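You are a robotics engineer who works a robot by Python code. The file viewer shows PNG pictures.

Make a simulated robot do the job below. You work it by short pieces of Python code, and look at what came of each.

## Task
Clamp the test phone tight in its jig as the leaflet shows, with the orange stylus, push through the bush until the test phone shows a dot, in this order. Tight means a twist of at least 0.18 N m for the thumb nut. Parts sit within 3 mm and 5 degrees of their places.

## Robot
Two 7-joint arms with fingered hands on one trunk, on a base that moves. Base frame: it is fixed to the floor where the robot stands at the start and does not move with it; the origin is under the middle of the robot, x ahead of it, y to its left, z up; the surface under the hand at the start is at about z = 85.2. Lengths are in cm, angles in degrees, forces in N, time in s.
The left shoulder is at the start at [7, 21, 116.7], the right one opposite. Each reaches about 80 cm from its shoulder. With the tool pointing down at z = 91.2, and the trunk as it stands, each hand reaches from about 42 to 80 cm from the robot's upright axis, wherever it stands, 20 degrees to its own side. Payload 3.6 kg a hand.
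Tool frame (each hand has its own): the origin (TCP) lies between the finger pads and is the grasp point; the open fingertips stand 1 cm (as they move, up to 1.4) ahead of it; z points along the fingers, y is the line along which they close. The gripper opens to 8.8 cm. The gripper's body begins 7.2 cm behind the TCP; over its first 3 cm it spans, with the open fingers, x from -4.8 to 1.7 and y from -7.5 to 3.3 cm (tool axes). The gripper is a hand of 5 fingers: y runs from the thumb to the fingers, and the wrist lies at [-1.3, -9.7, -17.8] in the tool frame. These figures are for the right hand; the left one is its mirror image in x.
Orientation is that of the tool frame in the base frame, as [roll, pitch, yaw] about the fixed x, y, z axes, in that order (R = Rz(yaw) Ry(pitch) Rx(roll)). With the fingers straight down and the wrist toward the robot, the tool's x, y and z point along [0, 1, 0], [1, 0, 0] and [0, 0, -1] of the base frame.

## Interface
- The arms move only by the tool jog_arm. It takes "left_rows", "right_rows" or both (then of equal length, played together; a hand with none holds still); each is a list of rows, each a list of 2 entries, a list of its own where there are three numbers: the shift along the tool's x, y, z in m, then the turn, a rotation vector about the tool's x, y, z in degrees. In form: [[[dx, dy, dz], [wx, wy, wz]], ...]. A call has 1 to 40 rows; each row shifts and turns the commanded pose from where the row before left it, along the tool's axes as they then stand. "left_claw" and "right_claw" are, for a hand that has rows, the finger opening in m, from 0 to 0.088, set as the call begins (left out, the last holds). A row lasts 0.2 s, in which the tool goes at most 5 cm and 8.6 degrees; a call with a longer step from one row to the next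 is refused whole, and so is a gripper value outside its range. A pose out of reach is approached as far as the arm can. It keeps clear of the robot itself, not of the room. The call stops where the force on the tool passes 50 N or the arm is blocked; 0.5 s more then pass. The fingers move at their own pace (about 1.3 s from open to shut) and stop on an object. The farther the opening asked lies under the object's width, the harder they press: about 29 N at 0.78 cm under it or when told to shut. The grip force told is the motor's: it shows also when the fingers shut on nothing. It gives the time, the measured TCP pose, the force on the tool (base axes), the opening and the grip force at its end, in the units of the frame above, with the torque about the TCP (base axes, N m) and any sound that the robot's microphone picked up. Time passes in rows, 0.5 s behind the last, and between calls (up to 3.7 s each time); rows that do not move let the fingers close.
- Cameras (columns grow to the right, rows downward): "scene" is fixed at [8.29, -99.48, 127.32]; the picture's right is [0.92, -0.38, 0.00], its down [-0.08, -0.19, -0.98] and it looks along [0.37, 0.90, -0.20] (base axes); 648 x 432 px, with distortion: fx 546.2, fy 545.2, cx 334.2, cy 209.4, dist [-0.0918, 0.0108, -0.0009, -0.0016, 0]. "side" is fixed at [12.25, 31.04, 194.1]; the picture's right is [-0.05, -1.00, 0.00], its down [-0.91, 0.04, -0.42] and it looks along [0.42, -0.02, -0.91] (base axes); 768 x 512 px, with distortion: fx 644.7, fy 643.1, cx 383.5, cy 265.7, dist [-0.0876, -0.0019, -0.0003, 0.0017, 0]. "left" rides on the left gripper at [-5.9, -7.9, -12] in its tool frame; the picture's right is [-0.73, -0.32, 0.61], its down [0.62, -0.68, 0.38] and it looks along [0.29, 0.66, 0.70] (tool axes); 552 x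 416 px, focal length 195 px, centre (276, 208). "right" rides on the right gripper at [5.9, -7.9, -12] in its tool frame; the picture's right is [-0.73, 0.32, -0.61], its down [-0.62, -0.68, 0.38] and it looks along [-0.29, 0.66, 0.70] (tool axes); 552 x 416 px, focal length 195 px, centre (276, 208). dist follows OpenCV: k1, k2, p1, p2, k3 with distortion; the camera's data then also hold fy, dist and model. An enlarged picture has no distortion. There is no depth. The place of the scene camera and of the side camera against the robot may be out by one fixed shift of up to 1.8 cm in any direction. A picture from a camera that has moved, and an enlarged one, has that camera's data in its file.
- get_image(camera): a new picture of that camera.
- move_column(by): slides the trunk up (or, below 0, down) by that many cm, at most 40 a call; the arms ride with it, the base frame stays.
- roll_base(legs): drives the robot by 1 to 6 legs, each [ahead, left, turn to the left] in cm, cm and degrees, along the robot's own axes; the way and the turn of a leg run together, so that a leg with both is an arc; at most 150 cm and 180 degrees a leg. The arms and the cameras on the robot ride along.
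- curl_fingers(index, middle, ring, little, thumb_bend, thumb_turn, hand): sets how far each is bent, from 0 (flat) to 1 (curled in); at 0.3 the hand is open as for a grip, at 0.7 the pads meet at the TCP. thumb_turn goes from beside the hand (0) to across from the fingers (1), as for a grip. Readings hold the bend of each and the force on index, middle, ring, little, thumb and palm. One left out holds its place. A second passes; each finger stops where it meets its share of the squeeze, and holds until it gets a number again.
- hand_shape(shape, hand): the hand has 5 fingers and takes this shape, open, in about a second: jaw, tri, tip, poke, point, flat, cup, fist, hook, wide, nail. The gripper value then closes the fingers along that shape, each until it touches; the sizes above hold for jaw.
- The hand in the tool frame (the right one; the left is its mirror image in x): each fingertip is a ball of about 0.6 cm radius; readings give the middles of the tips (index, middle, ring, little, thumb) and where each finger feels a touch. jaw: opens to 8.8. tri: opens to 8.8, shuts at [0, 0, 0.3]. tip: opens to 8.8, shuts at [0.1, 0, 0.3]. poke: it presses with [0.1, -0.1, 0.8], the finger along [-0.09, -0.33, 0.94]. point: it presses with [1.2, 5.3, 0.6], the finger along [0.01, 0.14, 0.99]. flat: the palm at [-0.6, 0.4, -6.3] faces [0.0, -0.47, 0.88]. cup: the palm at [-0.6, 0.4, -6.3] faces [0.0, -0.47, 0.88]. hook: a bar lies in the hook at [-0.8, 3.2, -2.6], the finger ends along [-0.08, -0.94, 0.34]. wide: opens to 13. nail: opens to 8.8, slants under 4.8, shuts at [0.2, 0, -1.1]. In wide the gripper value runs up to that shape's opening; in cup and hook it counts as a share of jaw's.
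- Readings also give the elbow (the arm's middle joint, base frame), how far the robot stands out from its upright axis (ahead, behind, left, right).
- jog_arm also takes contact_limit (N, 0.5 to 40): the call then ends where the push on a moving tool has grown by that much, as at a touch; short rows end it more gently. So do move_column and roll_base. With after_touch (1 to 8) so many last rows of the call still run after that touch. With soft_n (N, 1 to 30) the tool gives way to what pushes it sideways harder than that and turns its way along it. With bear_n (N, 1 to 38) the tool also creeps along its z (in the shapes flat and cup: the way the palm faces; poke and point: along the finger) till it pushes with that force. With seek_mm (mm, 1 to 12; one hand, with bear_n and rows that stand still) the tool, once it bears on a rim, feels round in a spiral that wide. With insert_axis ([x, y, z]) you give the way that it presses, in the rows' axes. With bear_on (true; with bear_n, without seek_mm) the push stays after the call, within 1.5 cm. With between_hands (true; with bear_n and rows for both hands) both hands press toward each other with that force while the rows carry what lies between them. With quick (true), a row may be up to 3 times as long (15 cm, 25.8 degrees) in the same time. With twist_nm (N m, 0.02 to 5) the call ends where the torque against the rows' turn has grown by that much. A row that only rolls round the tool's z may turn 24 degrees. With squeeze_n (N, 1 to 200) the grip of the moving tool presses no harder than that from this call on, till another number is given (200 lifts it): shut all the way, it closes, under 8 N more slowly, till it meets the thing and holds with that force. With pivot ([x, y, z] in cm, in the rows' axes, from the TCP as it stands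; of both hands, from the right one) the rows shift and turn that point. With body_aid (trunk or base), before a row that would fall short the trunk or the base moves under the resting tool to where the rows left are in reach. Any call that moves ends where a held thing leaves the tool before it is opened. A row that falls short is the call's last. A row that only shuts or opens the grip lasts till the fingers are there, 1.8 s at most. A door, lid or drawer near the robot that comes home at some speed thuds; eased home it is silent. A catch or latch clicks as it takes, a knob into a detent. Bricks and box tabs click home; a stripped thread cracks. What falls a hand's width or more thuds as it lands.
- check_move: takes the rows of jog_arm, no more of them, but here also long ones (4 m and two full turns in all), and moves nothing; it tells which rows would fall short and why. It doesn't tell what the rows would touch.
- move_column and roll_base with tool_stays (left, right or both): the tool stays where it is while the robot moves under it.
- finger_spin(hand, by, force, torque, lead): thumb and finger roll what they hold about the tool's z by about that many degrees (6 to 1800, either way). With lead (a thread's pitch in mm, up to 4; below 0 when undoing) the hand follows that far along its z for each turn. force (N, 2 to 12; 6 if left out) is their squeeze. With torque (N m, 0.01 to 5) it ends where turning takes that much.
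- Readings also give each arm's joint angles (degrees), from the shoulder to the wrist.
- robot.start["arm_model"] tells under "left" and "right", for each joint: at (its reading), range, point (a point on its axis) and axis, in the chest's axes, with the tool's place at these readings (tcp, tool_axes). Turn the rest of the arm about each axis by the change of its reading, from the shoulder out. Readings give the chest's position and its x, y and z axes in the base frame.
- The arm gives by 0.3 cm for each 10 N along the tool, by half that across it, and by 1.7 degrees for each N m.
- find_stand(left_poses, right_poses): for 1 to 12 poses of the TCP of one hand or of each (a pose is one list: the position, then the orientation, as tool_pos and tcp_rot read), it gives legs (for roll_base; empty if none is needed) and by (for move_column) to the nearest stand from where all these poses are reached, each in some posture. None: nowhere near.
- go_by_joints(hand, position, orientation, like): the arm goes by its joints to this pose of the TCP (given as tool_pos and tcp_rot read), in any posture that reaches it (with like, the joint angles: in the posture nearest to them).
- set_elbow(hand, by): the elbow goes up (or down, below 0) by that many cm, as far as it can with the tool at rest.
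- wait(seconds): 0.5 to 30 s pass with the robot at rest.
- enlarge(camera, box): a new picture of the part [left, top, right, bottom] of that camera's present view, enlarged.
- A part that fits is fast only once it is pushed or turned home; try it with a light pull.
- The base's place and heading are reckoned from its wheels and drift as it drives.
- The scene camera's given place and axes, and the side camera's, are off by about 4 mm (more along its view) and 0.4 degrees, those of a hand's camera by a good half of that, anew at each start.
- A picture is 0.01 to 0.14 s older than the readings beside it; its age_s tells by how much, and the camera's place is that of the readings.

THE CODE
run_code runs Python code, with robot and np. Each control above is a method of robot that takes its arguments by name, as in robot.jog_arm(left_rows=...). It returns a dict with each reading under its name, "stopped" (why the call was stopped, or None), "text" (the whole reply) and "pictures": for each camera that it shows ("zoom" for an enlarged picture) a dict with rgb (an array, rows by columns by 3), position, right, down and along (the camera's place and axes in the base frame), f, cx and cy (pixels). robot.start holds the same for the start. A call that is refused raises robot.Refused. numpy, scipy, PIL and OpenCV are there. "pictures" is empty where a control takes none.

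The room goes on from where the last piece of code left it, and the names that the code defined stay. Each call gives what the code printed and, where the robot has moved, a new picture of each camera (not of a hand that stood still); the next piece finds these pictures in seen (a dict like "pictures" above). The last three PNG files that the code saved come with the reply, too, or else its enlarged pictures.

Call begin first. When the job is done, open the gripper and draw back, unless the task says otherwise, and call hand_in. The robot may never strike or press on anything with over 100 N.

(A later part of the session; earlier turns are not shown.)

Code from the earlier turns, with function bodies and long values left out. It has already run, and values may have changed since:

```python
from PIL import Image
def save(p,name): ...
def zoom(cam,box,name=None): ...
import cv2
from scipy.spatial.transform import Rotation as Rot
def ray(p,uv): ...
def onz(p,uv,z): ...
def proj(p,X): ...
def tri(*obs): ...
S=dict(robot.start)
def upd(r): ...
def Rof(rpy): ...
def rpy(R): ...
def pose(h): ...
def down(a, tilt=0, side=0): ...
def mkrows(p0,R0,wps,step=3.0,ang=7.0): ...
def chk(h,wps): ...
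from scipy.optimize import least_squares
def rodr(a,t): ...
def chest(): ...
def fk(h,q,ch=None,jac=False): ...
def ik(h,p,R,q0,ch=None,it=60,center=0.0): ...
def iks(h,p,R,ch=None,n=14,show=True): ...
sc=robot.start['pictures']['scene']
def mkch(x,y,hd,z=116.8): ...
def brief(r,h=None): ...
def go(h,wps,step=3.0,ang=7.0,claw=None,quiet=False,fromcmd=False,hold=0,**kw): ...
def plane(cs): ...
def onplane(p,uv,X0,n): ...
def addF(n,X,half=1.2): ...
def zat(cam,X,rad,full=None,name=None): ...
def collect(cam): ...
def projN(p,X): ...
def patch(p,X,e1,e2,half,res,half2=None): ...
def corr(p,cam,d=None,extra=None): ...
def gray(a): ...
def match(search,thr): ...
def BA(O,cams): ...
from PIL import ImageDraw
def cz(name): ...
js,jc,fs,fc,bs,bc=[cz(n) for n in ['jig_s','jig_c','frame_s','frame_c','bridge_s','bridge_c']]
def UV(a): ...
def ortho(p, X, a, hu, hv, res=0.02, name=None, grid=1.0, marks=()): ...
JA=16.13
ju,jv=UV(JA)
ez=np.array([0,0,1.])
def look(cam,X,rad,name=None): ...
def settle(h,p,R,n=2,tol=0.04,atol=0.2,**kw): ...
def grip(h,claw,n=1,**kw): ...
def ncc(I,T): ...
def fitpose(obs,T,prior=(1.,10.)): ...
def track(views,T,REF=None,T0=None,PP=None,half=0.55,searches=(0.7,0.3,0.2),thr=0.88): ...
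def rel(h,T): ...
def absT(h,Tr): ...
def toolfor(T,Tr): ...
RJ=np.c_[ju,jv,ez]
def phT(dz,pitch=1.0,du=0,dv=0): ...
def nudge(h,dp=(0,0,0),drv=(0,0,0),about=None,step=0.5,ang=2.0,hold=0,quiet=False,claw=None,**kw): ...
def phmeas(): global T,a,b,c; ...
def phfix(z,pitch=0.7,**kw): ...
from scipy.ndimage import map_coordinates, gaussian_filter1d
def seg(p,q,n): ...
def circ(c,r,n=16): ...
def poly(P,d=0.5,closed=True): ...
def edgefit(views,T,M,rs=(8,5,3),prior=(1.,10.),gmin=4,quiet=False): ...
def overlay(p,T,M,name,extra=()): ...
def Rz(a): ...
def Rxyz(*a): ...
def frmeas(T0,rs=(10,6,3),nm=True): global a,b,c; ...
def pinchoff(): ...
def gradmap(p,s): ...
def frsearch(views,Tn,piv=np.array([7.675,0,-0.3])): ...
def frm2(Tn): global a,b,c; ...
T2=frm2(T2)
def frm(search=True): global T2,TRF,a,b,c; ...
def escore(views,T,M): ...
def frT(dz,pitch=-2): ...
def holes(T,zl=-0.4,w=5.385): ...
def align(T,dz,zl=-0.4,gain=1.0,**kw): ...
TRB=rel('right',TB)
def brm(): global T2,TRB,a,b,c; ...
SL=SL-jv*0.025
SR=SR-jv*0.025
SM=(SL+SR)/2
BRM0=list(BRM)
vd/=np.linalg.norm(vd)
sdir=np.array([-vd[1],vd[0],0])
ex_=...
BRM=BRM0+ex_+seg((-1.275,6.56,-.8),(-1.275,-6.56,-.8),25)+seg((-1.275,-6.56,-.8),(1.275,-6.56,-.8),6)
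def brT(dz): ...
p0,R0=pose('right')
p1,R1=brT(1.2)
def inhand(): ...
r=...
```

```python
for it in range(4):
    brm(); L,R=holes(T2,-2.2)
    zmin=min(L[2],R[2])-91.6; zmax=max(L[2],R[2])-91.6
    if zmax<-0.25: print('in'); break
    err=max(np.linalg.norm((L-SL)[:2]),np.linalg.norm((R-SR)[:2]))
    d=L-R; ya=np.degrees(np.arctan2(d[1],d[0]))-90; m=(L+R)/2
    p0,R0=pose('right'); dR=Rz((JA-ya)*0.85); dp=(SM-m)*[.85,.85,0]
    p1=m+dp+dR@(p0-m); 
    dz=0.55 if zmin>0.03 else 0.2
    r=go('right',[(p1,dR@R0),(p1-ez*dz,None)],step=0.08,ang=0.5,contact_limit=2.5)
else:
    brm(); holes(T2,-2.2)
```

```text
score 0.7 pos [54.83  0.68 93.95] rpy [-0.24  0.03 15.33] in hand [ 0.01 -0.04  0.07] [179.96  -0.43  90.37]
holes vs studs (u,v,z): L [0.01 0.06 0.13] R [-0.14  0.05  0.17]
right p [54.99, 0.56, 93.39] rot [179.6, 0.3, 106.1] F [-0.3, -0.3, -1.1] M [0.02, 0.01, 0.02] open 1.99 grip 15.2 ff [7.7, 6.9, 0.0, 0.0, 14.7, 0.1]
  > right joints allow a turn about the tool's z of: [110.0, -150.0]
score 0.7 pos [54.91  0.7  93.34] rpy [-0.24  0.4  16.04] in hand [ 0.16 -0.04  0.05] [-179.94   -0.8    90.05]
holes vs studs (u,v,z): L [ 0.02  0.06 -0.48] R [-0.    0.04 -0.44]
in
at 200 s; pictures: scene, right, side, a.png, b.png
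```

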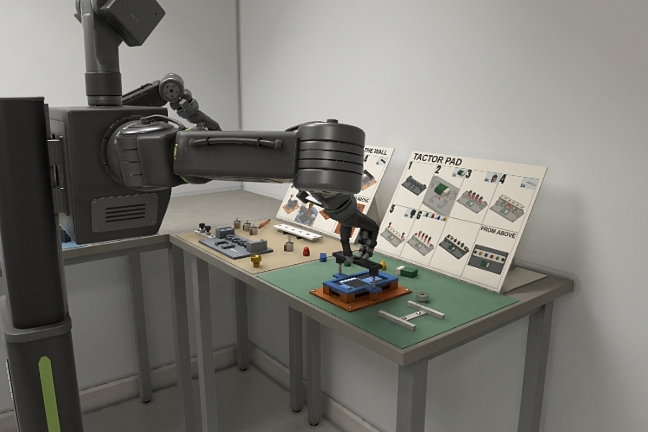

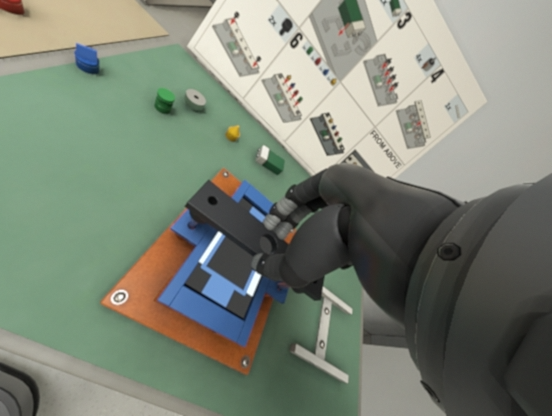

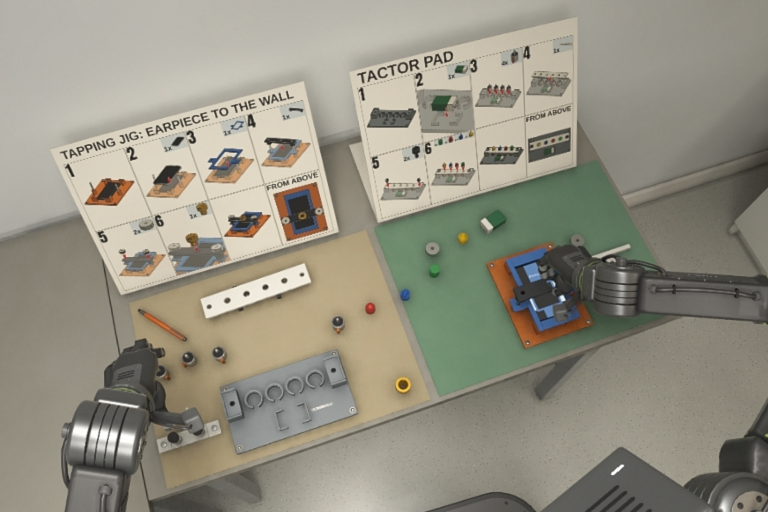

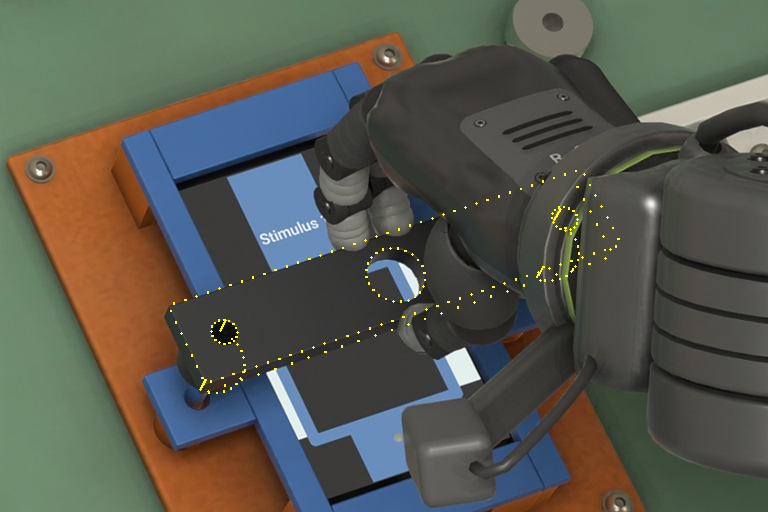

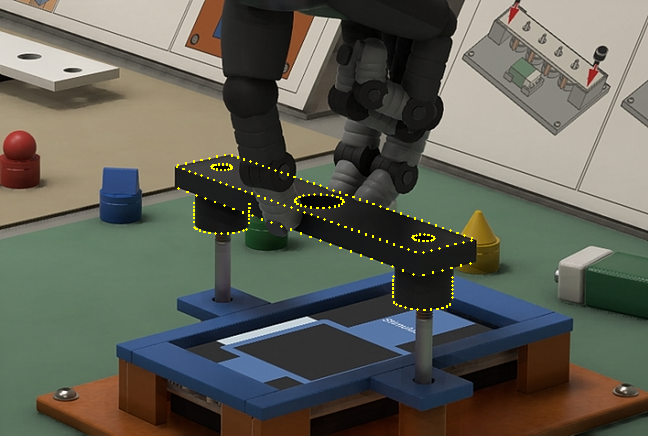

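```python
r=nudge('right',-ez*2.95-jv*0.03,step=0.12,contact_limit=4)
brm(); holes(T2,-2.2)
```

```text
right p [54.92, 0.52, 90.65] rot [179.6, 0.3, 106.1] F [0.1, -1.1, -1.3] M [-0.01, 0.0, -0.01] open 1.95 grip 14.9 ff [7.7, 6.9, 0.0, 0.0, 14.4, 0.0]
  > right joints allow a turn about the tool's z of: [120.0, -40.0]
score 0.66 pos [54.88  0.65 90.62] rpy [-0.23 -0.22 15.69] in hand [0.14 0.   0.03] [-179.93   -0.18   90.41]
holes vs studs (u,v,z): L [ 0.04  0.01 -3.2 ] R [-0.05 -0.   -3.16]
at 205 s; pictures: scene, right, side, a.png, b.png
```

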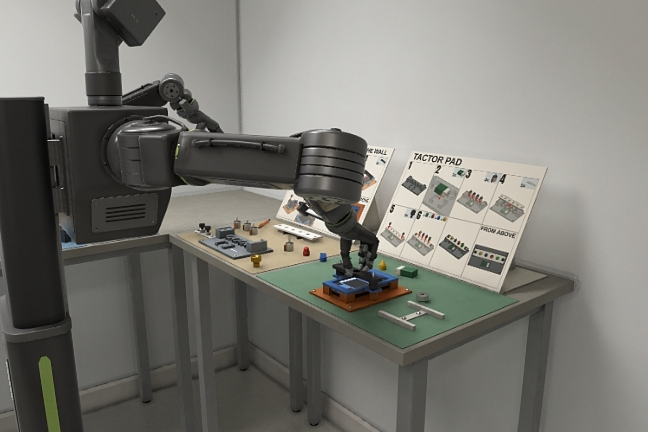

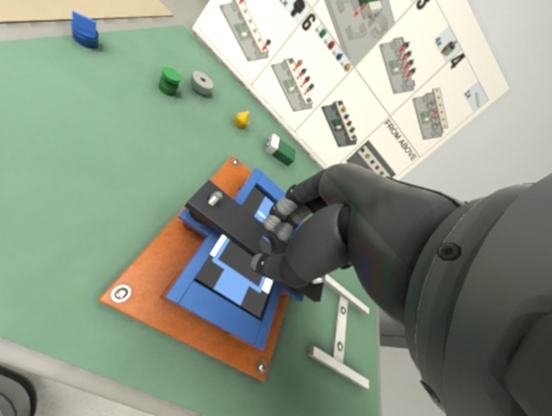

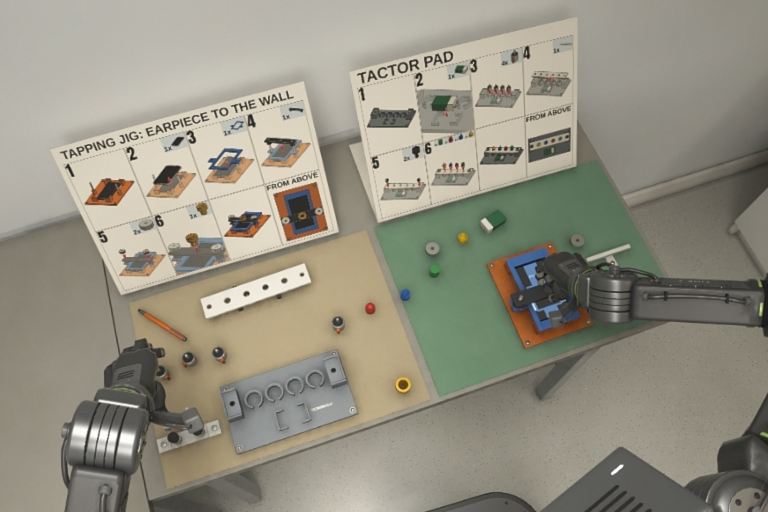

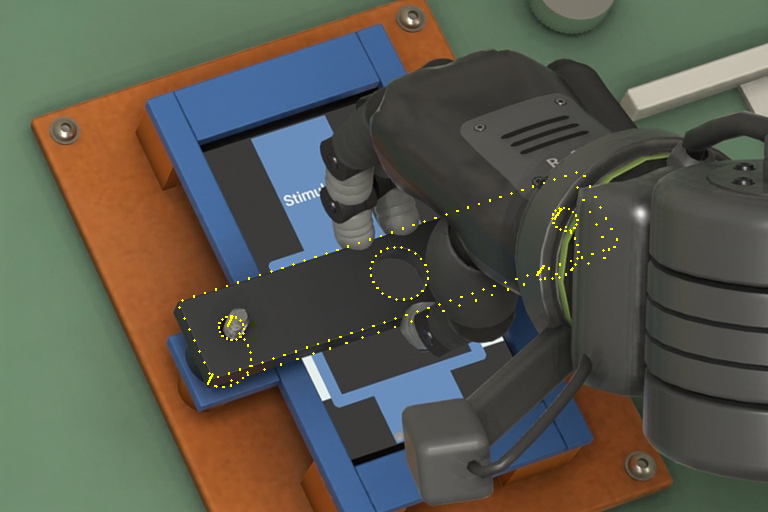

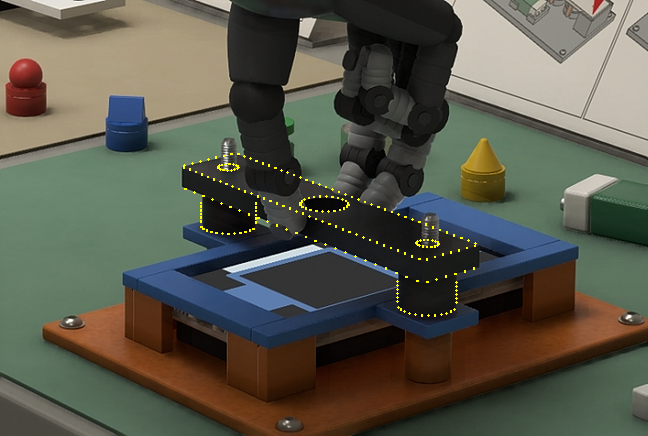

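```python
r=nudge('right',-ez*0.3,step=0.05,contact_limit=3)
r=grip('right',4.4,n=4)
r=nudge('right',ez*7,step=1.2,quiet=True)
b=look('scene',SM-ez,6); c=look('side',SM-ez,6); TBS=edgefit([c,b],(SM*[1,1,0]+ez*90.55,RJ),BRM,rs=(6,3),gmin=2)
NR=np.array([66.06,-7.73,86.73]); NL=np.array([65.4,19.8,86.73])
b=look('scene',NR,1); 
def sideview(p,X,hw,hh,res=0.01,name=None,grid=0.5):
    d=np.array(X)-p['position']; d[2]=0; d/=np.linalg.norm(d); e1=np.array([d[1],-d[0],0]); I=patch(p,X,e1,-ez,hw,res,hh); im=Image.fromarray(I); dr=ImageDraw.Draw(im,'RGBA'); H,W=I.shape[:2]
    if grid:
        for k in np.arange(-int(hw/grid),int(hw/grid)+1)*grid:
            x=(W-1)/2+k/res; dr.line([x,0,x,H],fill=(255,255,0,110 if k==0 else 45)); dr.text((x+2,2),'%g'%k,fill=(255,255,255,255))
        for k in np.arange(-int(hh/grid),int(hh/grid)+1)*grid:
            y=(H-1)/2-k/res; dr.line([0,y,W,y],fill=(255,255,0,110 if k==0 else 45)); dr.text((2,y+2),'%.2f'%(X[2]+k),fill=(255,255,255,255))
    if name: im.save(name+'.png')
    return im
i1=sideview(b,NR-ez*0.73,2,2); i2=sideview(look('scene',SR,1),SR-ez*0.6,2,2)
Image.fromarray(np.hstack([i1,i2])).save('a.png')
Image.fromarray(np.hstack([ortho(look('side',X,1),X,0,2,2,res=0.01,grid=0.5) for X in (NL,NR)])).save('b.png')
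```

```text
STOPPED: stopped in row 5 (right hand): the force on the tool changed by as much as was asked; the commanded pose now lies on the row's line, as far along as the tool got
right p [54.85, 0.51, 90.52] rot [179.6, 0.2, 106.1] F [-0.6, -0.6, 1.1] M [-0.02, 0.04, 0.02] open 1.95 grip 15.2 ff [7.7, 7.0, 0.0, 0.0, 14.9, 0.0]
  > right joints allow a turn about the tool's z of: [120.0, -150.0]
  > stopped in row 5 (right hand): the force on the tool changed by as much as was asked; the commanded pose now lies on the row's line, as far along as the tool got
right p [54.81, 0.52, 90.47] rot [179.6, 0.2, 106.1] F [-0.1, 0.4, 0.0] M [0.03, 0.04, 0.01] open 4.43 grip 0.2 ff [0.1, 0.1, 0.0, 0.0, 0.0, 0.0]
  > right joints allow a turn about the tool's z of: [120.0, -150.0]
[[0.73, 2.81, 0.28], [-0.81, 2.8, 0.41], [-2.06, -0.64, -4.82], [-3.09, -0.73, -5.2], [-0.01, -2.87, 0.22]]
edges [172, 218] med px 0.51 pos [54.89  0.6  90.55] rpy [-0.03 -0.29 15.73]
at 210 s; pictures: scene, right, side, a.png, b.png
```

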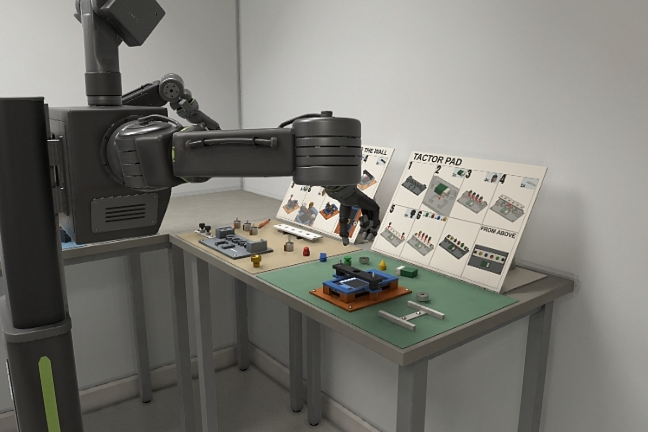

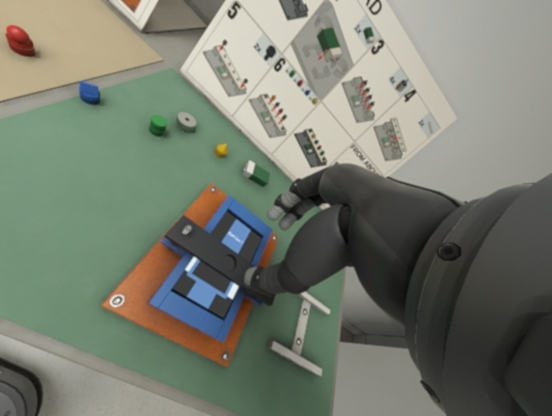

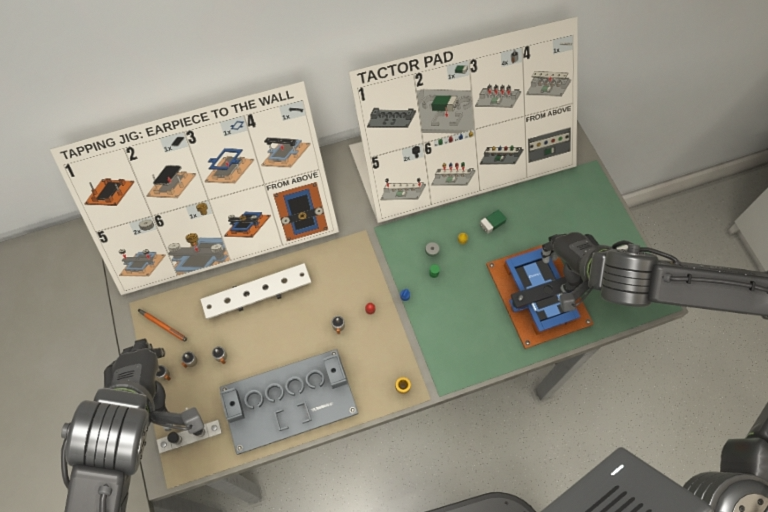

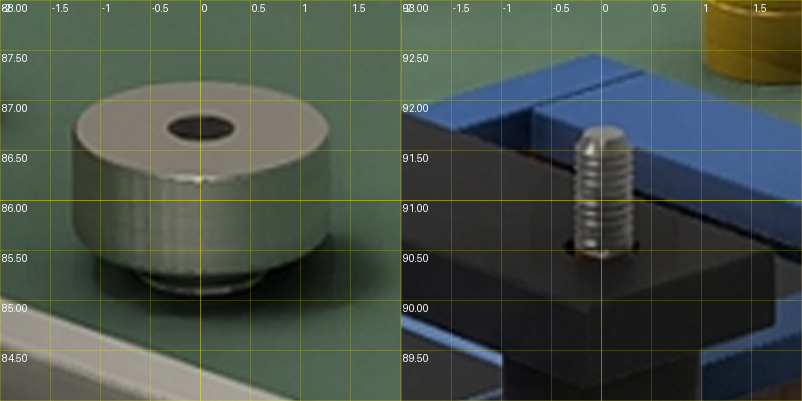

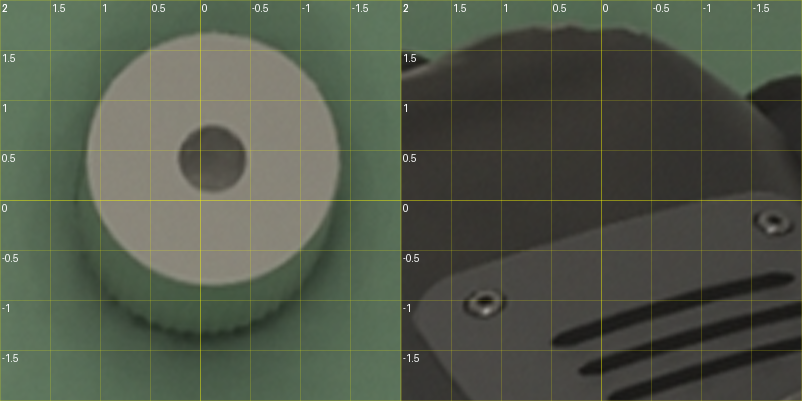

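```python
NL=np.array([65.82,19.68,86.73])
print('bar end',onz(js,(548,100),86.2))
r=upd(robot.hand_shape(shape='tip',hand='right'))
RG=down(35)
r=go('right',[(NR*[1,1,0]+ez*97,RG),(NR*[1,1,0]+ez*89,RG)],step=2,claw=3.9); print(r['right_fingertips'])
NUT=circ((0,0,0),1.27,40)+circ((0,0,0),0.335,14)
def nutmodel(views,T):
    M=list(NUT)
    return M
a=look('right',NR,3); b=look('scene',NR+ez,3,'b'); c=look('side',NR,3)
Th=edgefit([a],(NR,np.eye(3)),NUT,rs=(14,8,4),prior=([1,1,0.05],0.05)); overlay(a,Th,NUT,'a'); print(pose('right')[0]-Th[0])
edgefit([b,c],(NR,np.eye(3)),NUT,rs=(5,3),prior=(1,0.05))
```

```text
bar end [62.44 -8.97 86.2 ]
right p [66.28, -7.8, 89.08] rot [179.9, -0.1, 124.8] F [-0.2, 0.5, -0.7] M [-0.01, -0.02, 0.03] open 3.85 grip 0.0 ff [0.0, 0.0, 0.1, 0.0, 0.0, 0.0]
  > right joints allow a turn about the tool's z of: [130.0, -70.0]
[[0.03, 2.43, 0.31], [-0.73, -0.28, -3.97], [-2.04, -0.55, -4.58], [-2.99, -0.75, -5.22], [0.01, -2.65, 0.28]]
edges [49] med px 0.24 pos [66.32 -7.76 86.57] rpy [0.   0.01 0.  ]
[-0.04 -0.04  2.51]
edges [54, 54] med px 0.32 pos [66.06 -7.72 86.72] rpy [ 0.    0.01 -0.  ]
at 214 s; pictures: scene, right, side, b.png, a.png
```

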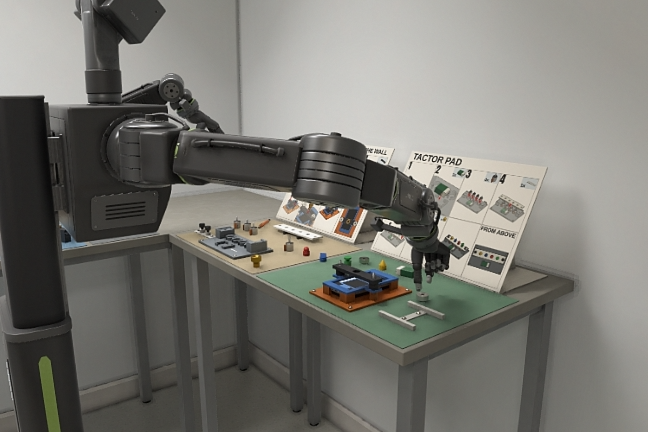

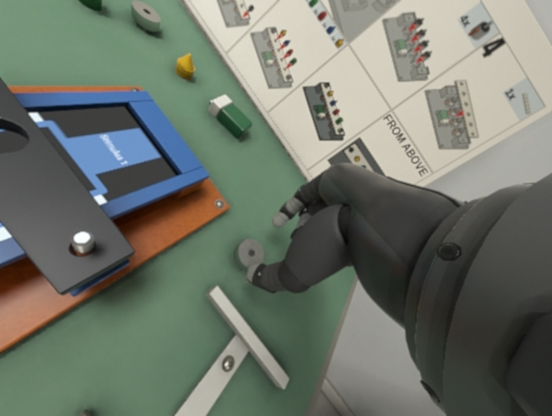

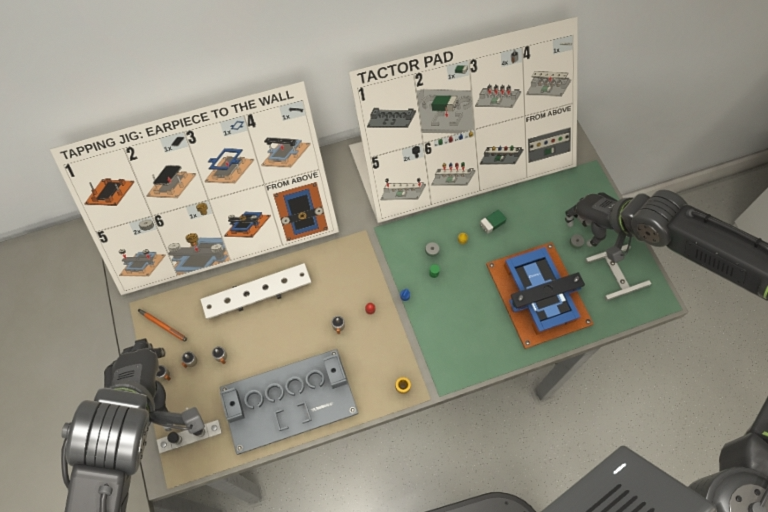

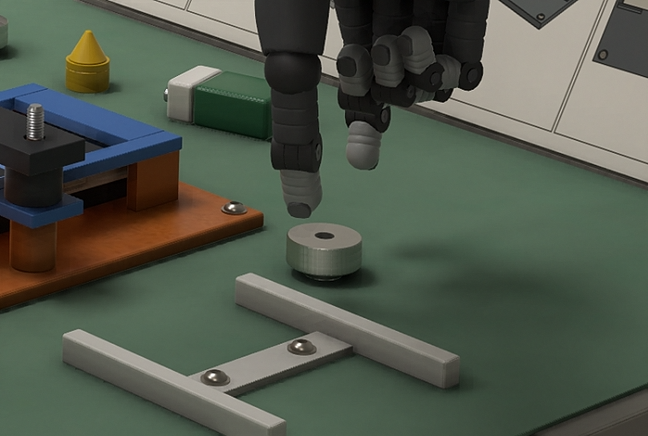

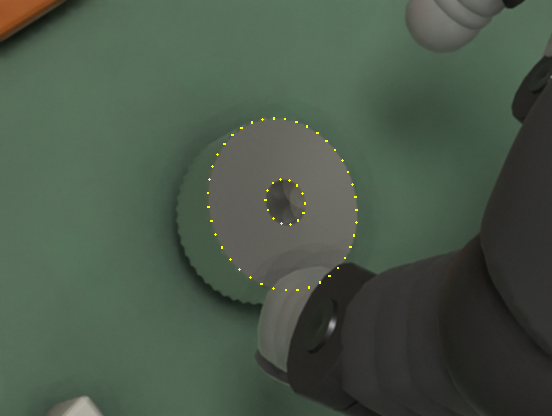

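```python
def relnut(N,ztop=None):
    # nut centre in the tool frame from the hand camera, with its height taken as known
    a=look('right',N,3); Th=edgefit([a],(N,np.eye(3)),NUT,rs=(16,8,4),prior=(1,0.05),quiet=True); overlay(a,Th,NUT,'a')
    o=a['position']; d=Th[0]-o; X=o+d*(N[2]-o[2])/d[2]
    p0,R0=pose('right'); print('nut in tool',R0.T@(X-p0),'free fit',R0.T@(Th[0]-p0)); return R0.T@(X-p0)
r=nudge('right',np.array([-0.05,0.05,-2.55]),step=0.3,contact_limit=3)
o=relnut(NR); b=look('scene',NR+ez,3,'b')
```

```text
right p [66.04, -7.7, 86.43] rot [179.9, -0.2, 124.8] F [-0.9, 0.8, 0.9] M [-0.01, 0.02, -0.01] open 3.85 grip 0.0 ff [0.0, 0.0, 0.0, 0.0, 0.0, 0.1]
  > right joints allow a turn about the tool's z of: [0.0, 0.0]
nut in tool [-0.08  0.16 -0.3 ] free fit [-0.03  0.1  -0.4 ]
at 216 s; pictures: scene, right, side, a.png, b.png
```

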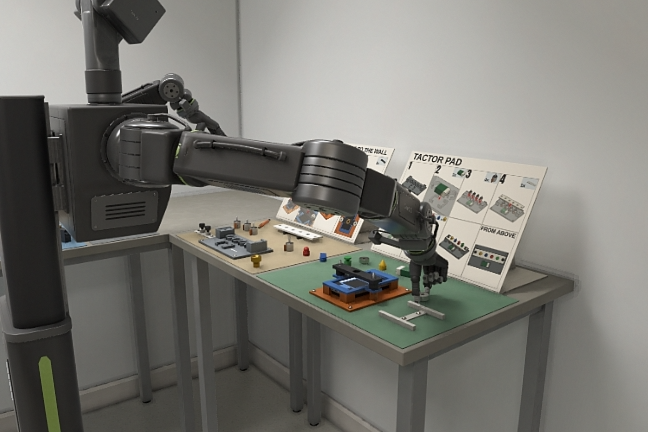

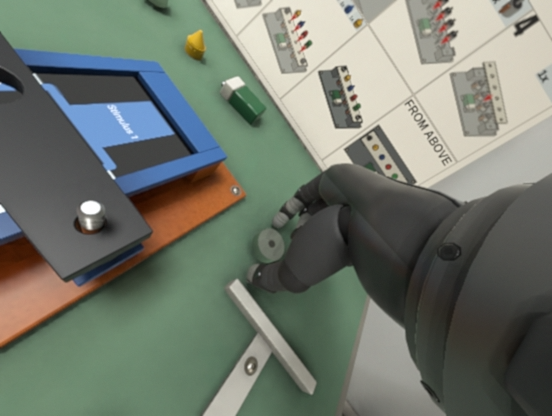

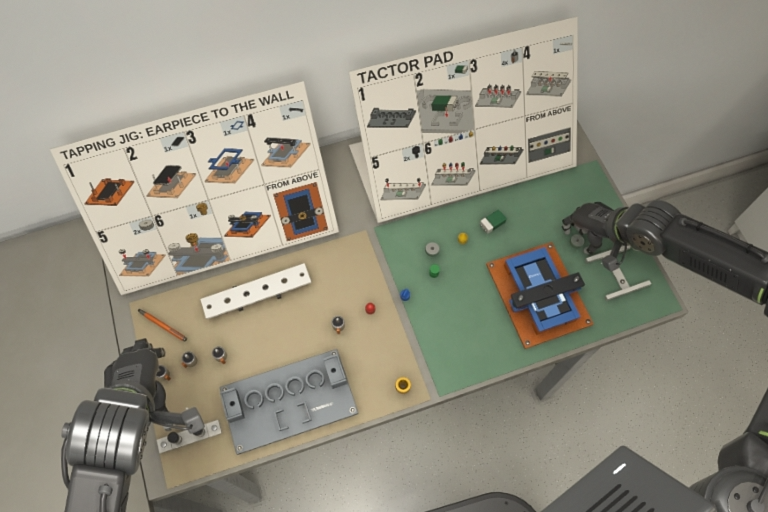

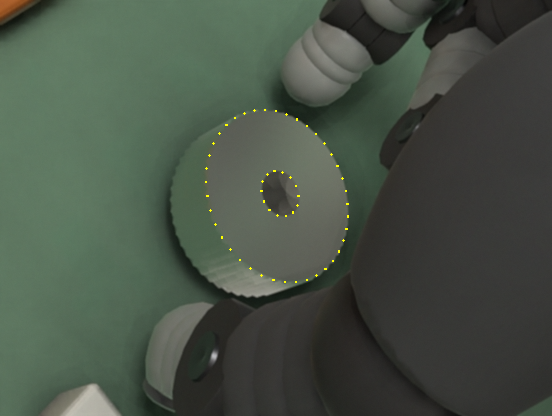

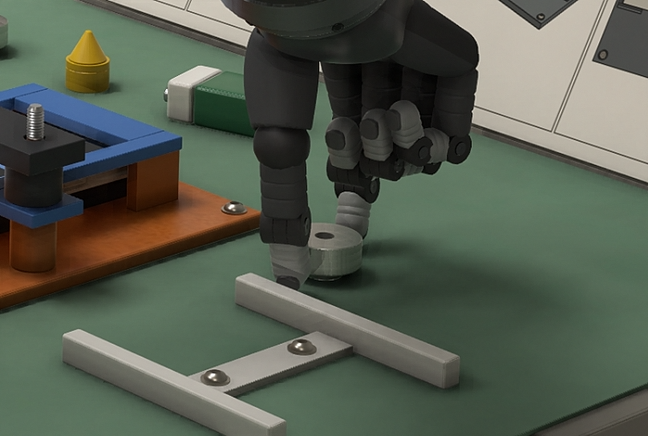

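```python
p0,R0=pose('right'); print(S['right_joint angles'])
r=nudge('right',R0@np.array([-0.08,0.14,-0.05]),quiet=True)
r=grip('right',0,n=6,squeeze_n=12)
o=relnut(NR)
r=nudge('right',ez*2,step=0.4)
def nutM(p,T,full=True):
    vd=T[1].T@(T[0]-p['position']); vd[2]=0; vd/=np.linalg.norm(vd); sd_=np.array([-vd[1],vd[0],0])
    M=list(NUT)+[m for m in circ((0,0,-0.97),1.27,40) if m[0]@vd<-0.3]
    for k in(-1,1): M+=seg(k*sd_*1.275-ez*0.1,k*sd_*1.275-ez*0.9,5)
    return M
def multi_edgefit(vm,T,rs=(8,5,3),prior=(1.,10.),gmin=3):
    # like edgefit, with one model for each view
    ims=[cv2.GaussianBlur(np.asarray(p['rgb']).astype(np.float32),(0,0),0.8) for p,M in vm]
    for rr in rs:
        obs=[]
        for (p,M),I in zip(vm,ims):
            P=np.array([m[0] for m in M]);D=np.array([m[1] for m in M])
            X=T[0]+P@T[1].T; uv=projN(p,X); t=projN(p,X+0.01*D@T[1].T)-uv; t/=np.linalg.norm(t,axis=1)[:,None]+1e-12; n=np.c_[-t[:,1],t[:,0]]
            s=np.arange(-rr-1,rr+1.01,0.5); Q=uv[:,None]+s[None,:,None]*n[:,None]
            V=sum(np.stack([map_coordinates(I[...,k],[Q[...,1]+o*t[:,None,1],Q[...,0]+o*t[:,None,0]],order=1,mode='nearest') for k in range(3)],-1) for o in(-1,0,1))/3
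            g=np.linalg.norm(V[:,2:]-V[:,:-2],axis=2); ss=s[1:-1]; ok=[];tg=[];H,W=I.shape[:2]
            for i in range(len(P)):
                if not(3<uv[i,0]<W-3 and 3<uv[i,1]<H-3): continue
                gi=g[i]; pk=[j for j in range(1,len(gi)-1) if gi[j]>=gi[j-1] and gi[j]>gi[j+1] and gi[j]>max(gmin,0.4*gi.max())]
                if not pk: continue
                j=min(pk,key=lambda j:abs(ss[j])); dj=0.5*(gi[j-1]-gi[j+1])/(gi[j-1]-2*gi[j]+gi[j+1]); ok.append(i);tg.append(uv[i]+n[i]*(ss[j]+0.5*dj))
            obs.append((p,P[ok].reshape(-1,3),np.array(tg).reshape(-1,2),n[ok]))
        T1=T
        def mk(x): return T1[0]+x[:3],Rot.from_rotvec([x[3],x[4],0],degrees=True).as_matrix()@T1[1]
        def res(x):
            t,R=mk(x)
            return np.concatenate([((projN(p,t+P@R.T)-tg)*n).sum(1)/max(0.7,rr/4) for p,P,tg,n in obs]+[x[:3]/prior[0],x[3:]/prior[1]])
        s=least_squares(res,np.zeros(5),loss='cauchy'); T=mk(s.x)
    return T,np.median(np.abs(s.fun[:-5]))
def crop(name,p,T,M,X,half=110,sc_=2):
    im=Image.fromarray(np.asarray(p['rgb']).astype(np.uint8)); u,v=projN(p,X); u=int(u);v=int(v)
    im=im.crop((u-half,v-half,u+half,v+half)).resize((2*half*sc_,)*2,Image.BICUBIC); d=ImageDraw.Draw(im)
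    if M:
        for x,y in projN(p,T[0]+np.array([m[0] for m in M])@T[1].T): x=(x-u+half+.5)*sc_-.5;y=(y-v+half+.5)*sc_-.5; d.ellipse([x-.8,y-.8,x+.8,y+.8],fill=(255,255,0))
    return im
def nutmeas(Tn,rs=(12,8,5,3),prior=(1,5)):
    global a,b,c
    b=look('scene',Tn[0],1); c=look('side',Tn[0],1); a=look('right',Tn[0],3)
    Th,eh=multi_edgefit([(a,nutM(a,Tn))],Tn,rs=(16,8,4),prior=(0.3,8))
    T,e=multi_edgefit([(b,nutM(b,Tn)),(c,nutM(c,Tn))],(Tn[0],Th[1]),rs=rs,prior=(1,1))
    Image.fromarray(np.hstack([crop('',b,T,nutM(b,T),T[0]-ez*0.7,90,2),crop('',c,T,nutM(c,T),T[0],90,2),crop('',a,Th,nutM(a,Th),Th[0],180,1)])).save('a.png')
    print('nut top',T[0],'axis(fixed)',T[1][:,2]*57.3,'e',round(e,2),'| hand: in tool',rel('right',Th)[0],'axis',Th[1][:,2]*57.3,'e',round(eh,2))
    return T,Th
p0,R0=pose('right'); TN,Th=nutmeas((p0+R0@o,np.eye(3)))
```

```text
[85.3, 62.3, -108.0, 89.7, 80.6, -31.2, 11.1]
right p [66.16, -7.79, 86.51] rot [179.9, -0.1, 124.8] F [-0.9, 0.2, -0.8] M [0.0, 0.0, 0.0] open 1.91 grip 12.3 ff [11.1, 0.1, 0.0, 0.0, 11.2, 0.0]
  > right joints allow a turn about the tool's z of: [0.0, 0.0]
[[-0.02, 1.6, 0.3], [-0.66, -0.28, -4.76], [-2.05, -0.52, -5.31], [-3.02, -0.56, -5.75], [-0.02, -1.72, 0.2]]
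nut in tool [-0.02  0.18 -0.22] free fit [-0.03  0.19 -0.21]
right p [66.19, -7.65, 88.5] rot [179.9, -0.2, 124.8] F [0.9, -0.5, -0.3] M [-0.02, 0.02, -0.02] open 1.91 grip 11.9 ff [11.0, 0.0, 0.0, 0.0, 11.0, 0.1]
  > right joints allow a turn about the tool's z of: [130.0, 0.0]
nut top [66.15 -7.55 88.7 ] axis(fixed) [ 0.81  0.17 57.29] e 0.49 | hand: in tool [-0.02  0.13 -0.28] axis [ 0.89  0.3  57.29] e 0.36
at 220 s; pictures: scene, right, side, a.png
```

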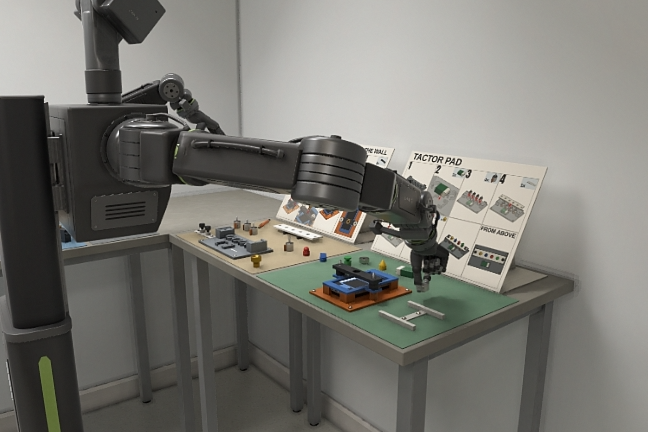

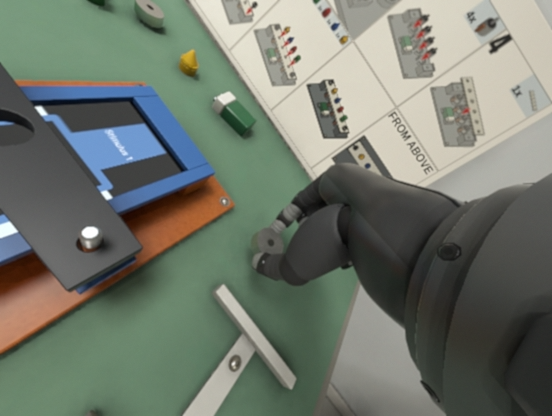

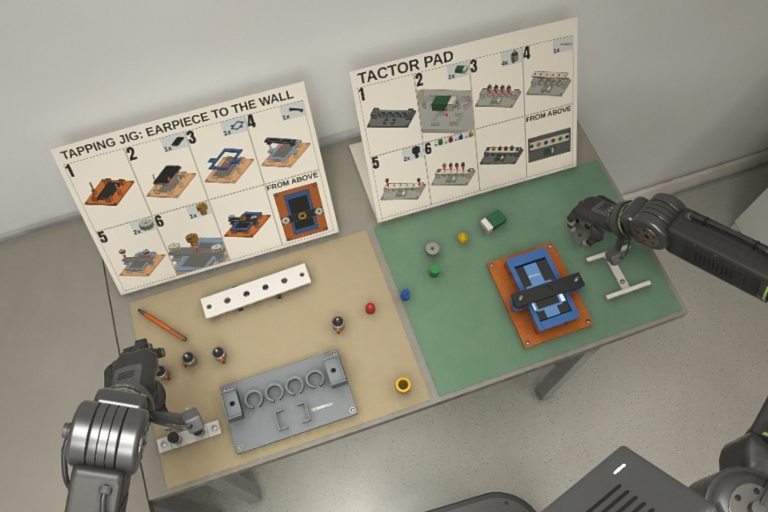

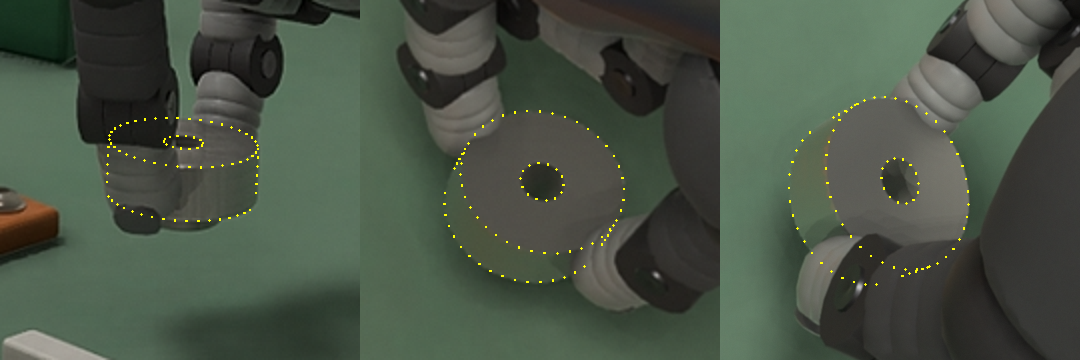

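```python
TRN=rel('right',TN); RG=down(16)
def nutpose(Sx,ztop): return (np.r_[Sx[:2],ztop]-RG@TRN[0],RG)
p0,R0=pose('right'); p1,R1=nutpose(SR,93.6)
r=go('right',[(np.r_[p0[:2],95],R0),(np.r_[p1[:2],95],R1),(p1,R1)],step=1.2); print(r['right_joint angles'])
def nm(Sx):
    global TN,Th,TRN
    Tn=absT('right',TRN); TN,Th=nutmeas((Tn[0],np.eye(3))); TRN=rel('right',TN)
    B=TN[0]-TN[1][:,2]*1.4; print('  bottom vs stud tip',B-np.r_[Sx[:2],91.65]); return B
B=nm(SR)
```

```text
right p [56.55, -4.71, 93.35] rot [-180.0, 0.2, 106.2] F [0.3, 0.1, -0.1] M [0.02, -0.02, 0.0] open 1.87 grip 11.3 ff [11.7, 0.0, 0.0, 0.0, 11.6, 0.1]
  > right joints allow a turn about the tool's z of: [100.0, -130.0]
[91.8, 71.9, -104.0, 123.3, 51.3, -57.5, 60.7]
nut top [56.65 -4.6  93.5 ] axis(fixed) [ 1.17  1.62 57.27] e 0.54 | hand: in tool [ 0.05  0.19 -0.16] axis [ 1.27  1.52 57.27] e 0.32
  bottom vs stud tip [ 0.22 -0.11  0.45]
at 224 s; pictures: scene, right, side, a.png
```

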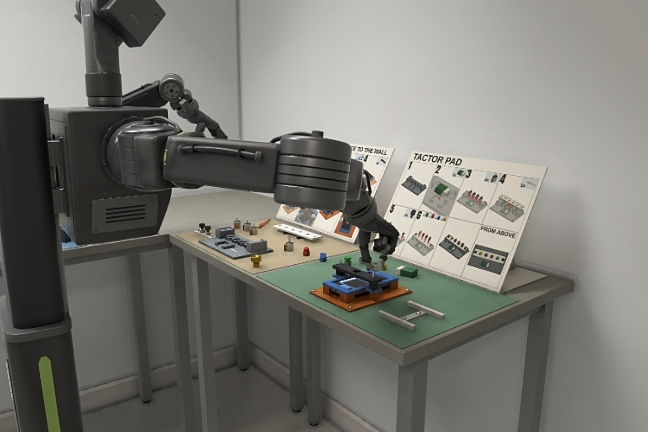

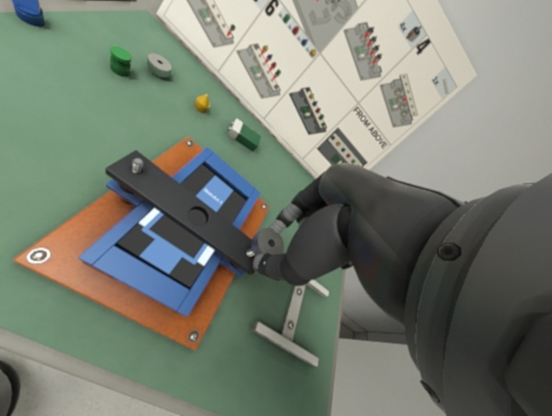

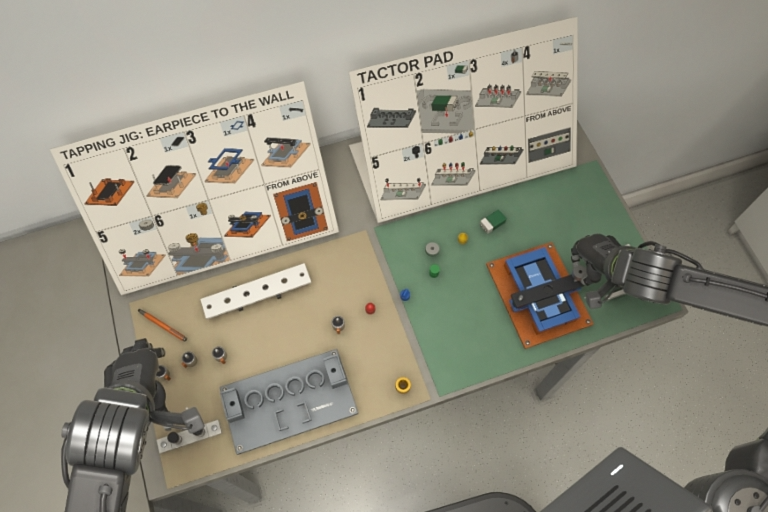

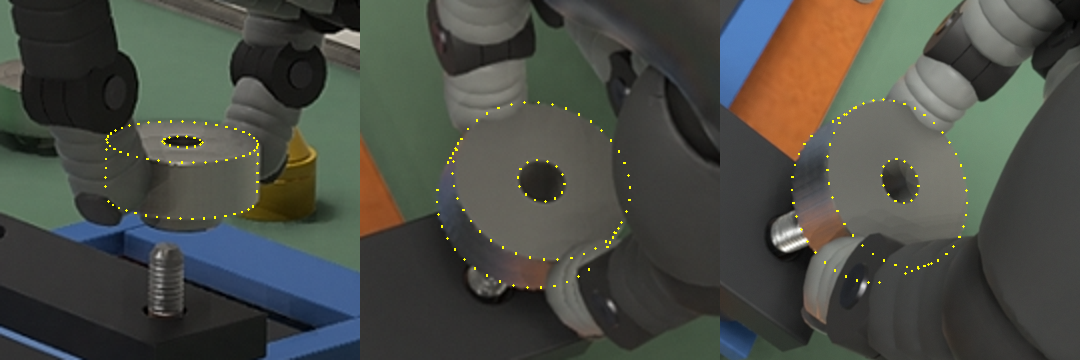

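```python
def nutfix(Sx,dz,tilt=True,gain=1.0,**kw):
    B=TN[0]-TN[1][:,2]*1.4; dp=np.r_[(Sx[:2]-B[:2])*gain,0]
    rv=np.degrees(np.cross(TN[1][:,2],ez))*(0.8 if tilt else 0)
    p0,R0=pose('right'); dR=Rot.from_rotvec(rv,degrees=True).as_matrix(); p1=B+dp+dR@(p0-B)
    return go('right',[(p1,dR@R0),(p1+ez*dz,None)],step=0.08,ang=0.6,**kw)
r=nutfix(SR,-0.25,contact_limit=2.5); B=nm(SR)
r=nutfix(SR,-0.6,tilt=False,gain=0.8,contact_limit=2.5); B=nm(SR)
```

```text
right p [56.28, -4.56, 93.04] rot [178.7, -0.5, 106.3] F [0.0, -1.0, -0.7] M [0.07, -0.01, -0.02] open 1.84 grip 11.6 ff [11.3, 0.0, 0.1, 0.0, 11.3, 0.0]
  > right joints allow a turn about the tool's z of: [100.0, -140.0]
nut top [56.3  -4.43 93.24] axis(fixed) [-1.11 -0.13 57.29] e 0.61 | hand: in tool [ 0.15  0.12 -0.23] axis [ 0.17 -0.19 57.3 ] e 0.4
  bottom vs stud tip [-0.07  0.09  0.19]
right p [56.37, -4.62, 92.72] rot [178.7, -0.5, 106.3] F [-0.2, -0.7, -0.4] M [-0.01, 0.03, -0.02] open 1.82 grip 12.0 ff [11.6, 0.0, 0.0, 0.1, 11.6, 0.0]
  > right joints allow a turn about the tool's z of: [110.0, -140.0]
nut top [56.39 -4.56 92.84] axis(fixed) [-0.5   0.13 57.3 ] e 0.47 | hand: in tool [-0.04  0.11 -0.1 ] axis [ 0.36 -0.03 57.3 ] e 0.4
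  bottom vs stud tip [ 0.01 -0.04 -0.21]
at 228 s; pictures: scene, right, side, a.png
```

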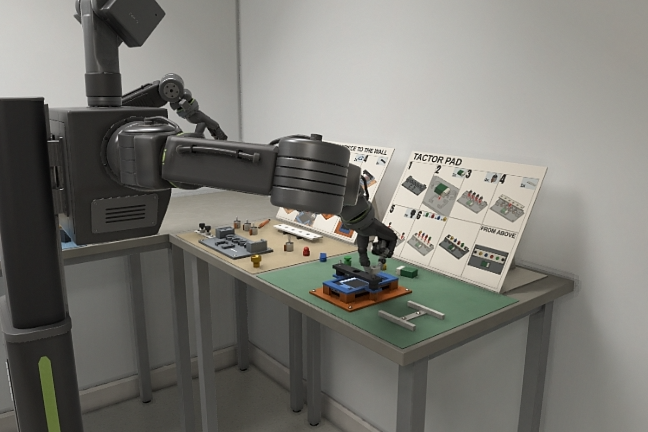

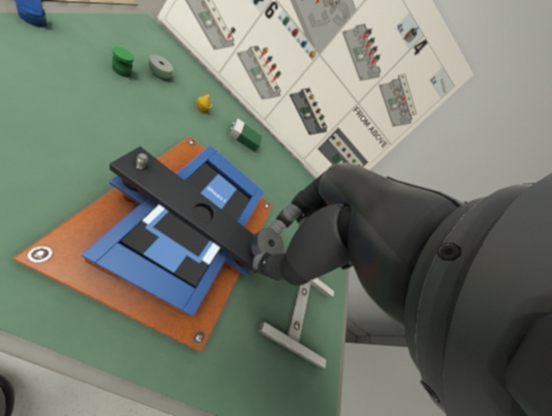

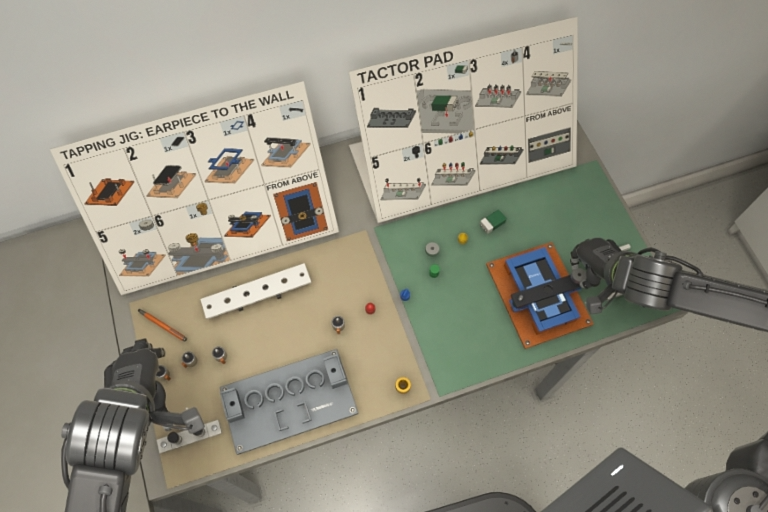

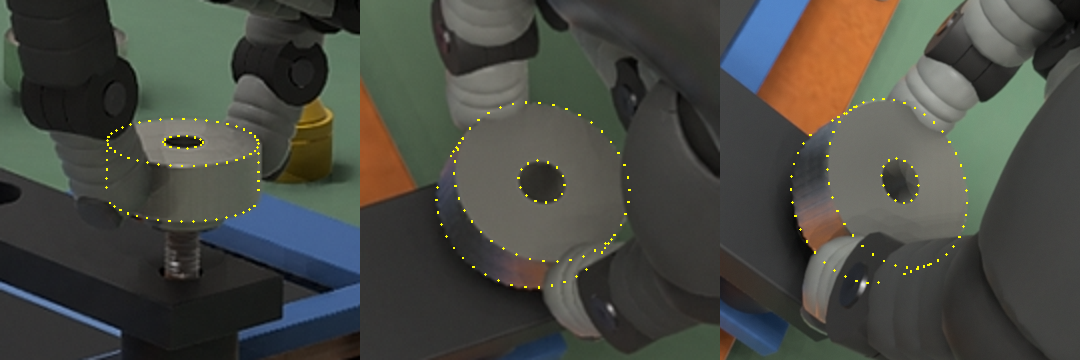

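```python
r=nudge('right',-ez*0.5+np.array([0,0.02,0]),step=0.05,contact_limit=2.5); B=nm(SR)
```

```text
STOPPED: stopped in row 9 (right hand): the force on the tool changed by as much as was asked; the commanded pose now lies on the row's line, as far along as the tool got
right p [56.29, -4.62, 92.18] rot [178.7, -0.5, 106.3] F [1.0, -0.8, -0.3] M [-0.01, -0.01, -0.01] open 1.84 grip 11.9 ff [12.2, 0.0, 0.0, 0.0, 11.3, 0.0]
  > right joints allow a turn about the tool's z of: [110.0, -140.0]
  > stopped in row 9 (right hand): the force on the tool changed by as much as was asked; the commanded pose now lies on the row's line, as far along as the tool got
nut top [56.39 -4.55 92.32] axis(fixed) [-0.27 -0.24 57.3 ] e 0.47 | hand: in tool [-0.04  0.23 -0.16] axis [ 0.67 -0.79 57.29] e 0.36
  bottom vs stud tip [ 0.   -0.02 -0.73]
at 231 s; pictures: scene, right, side, a.png
```

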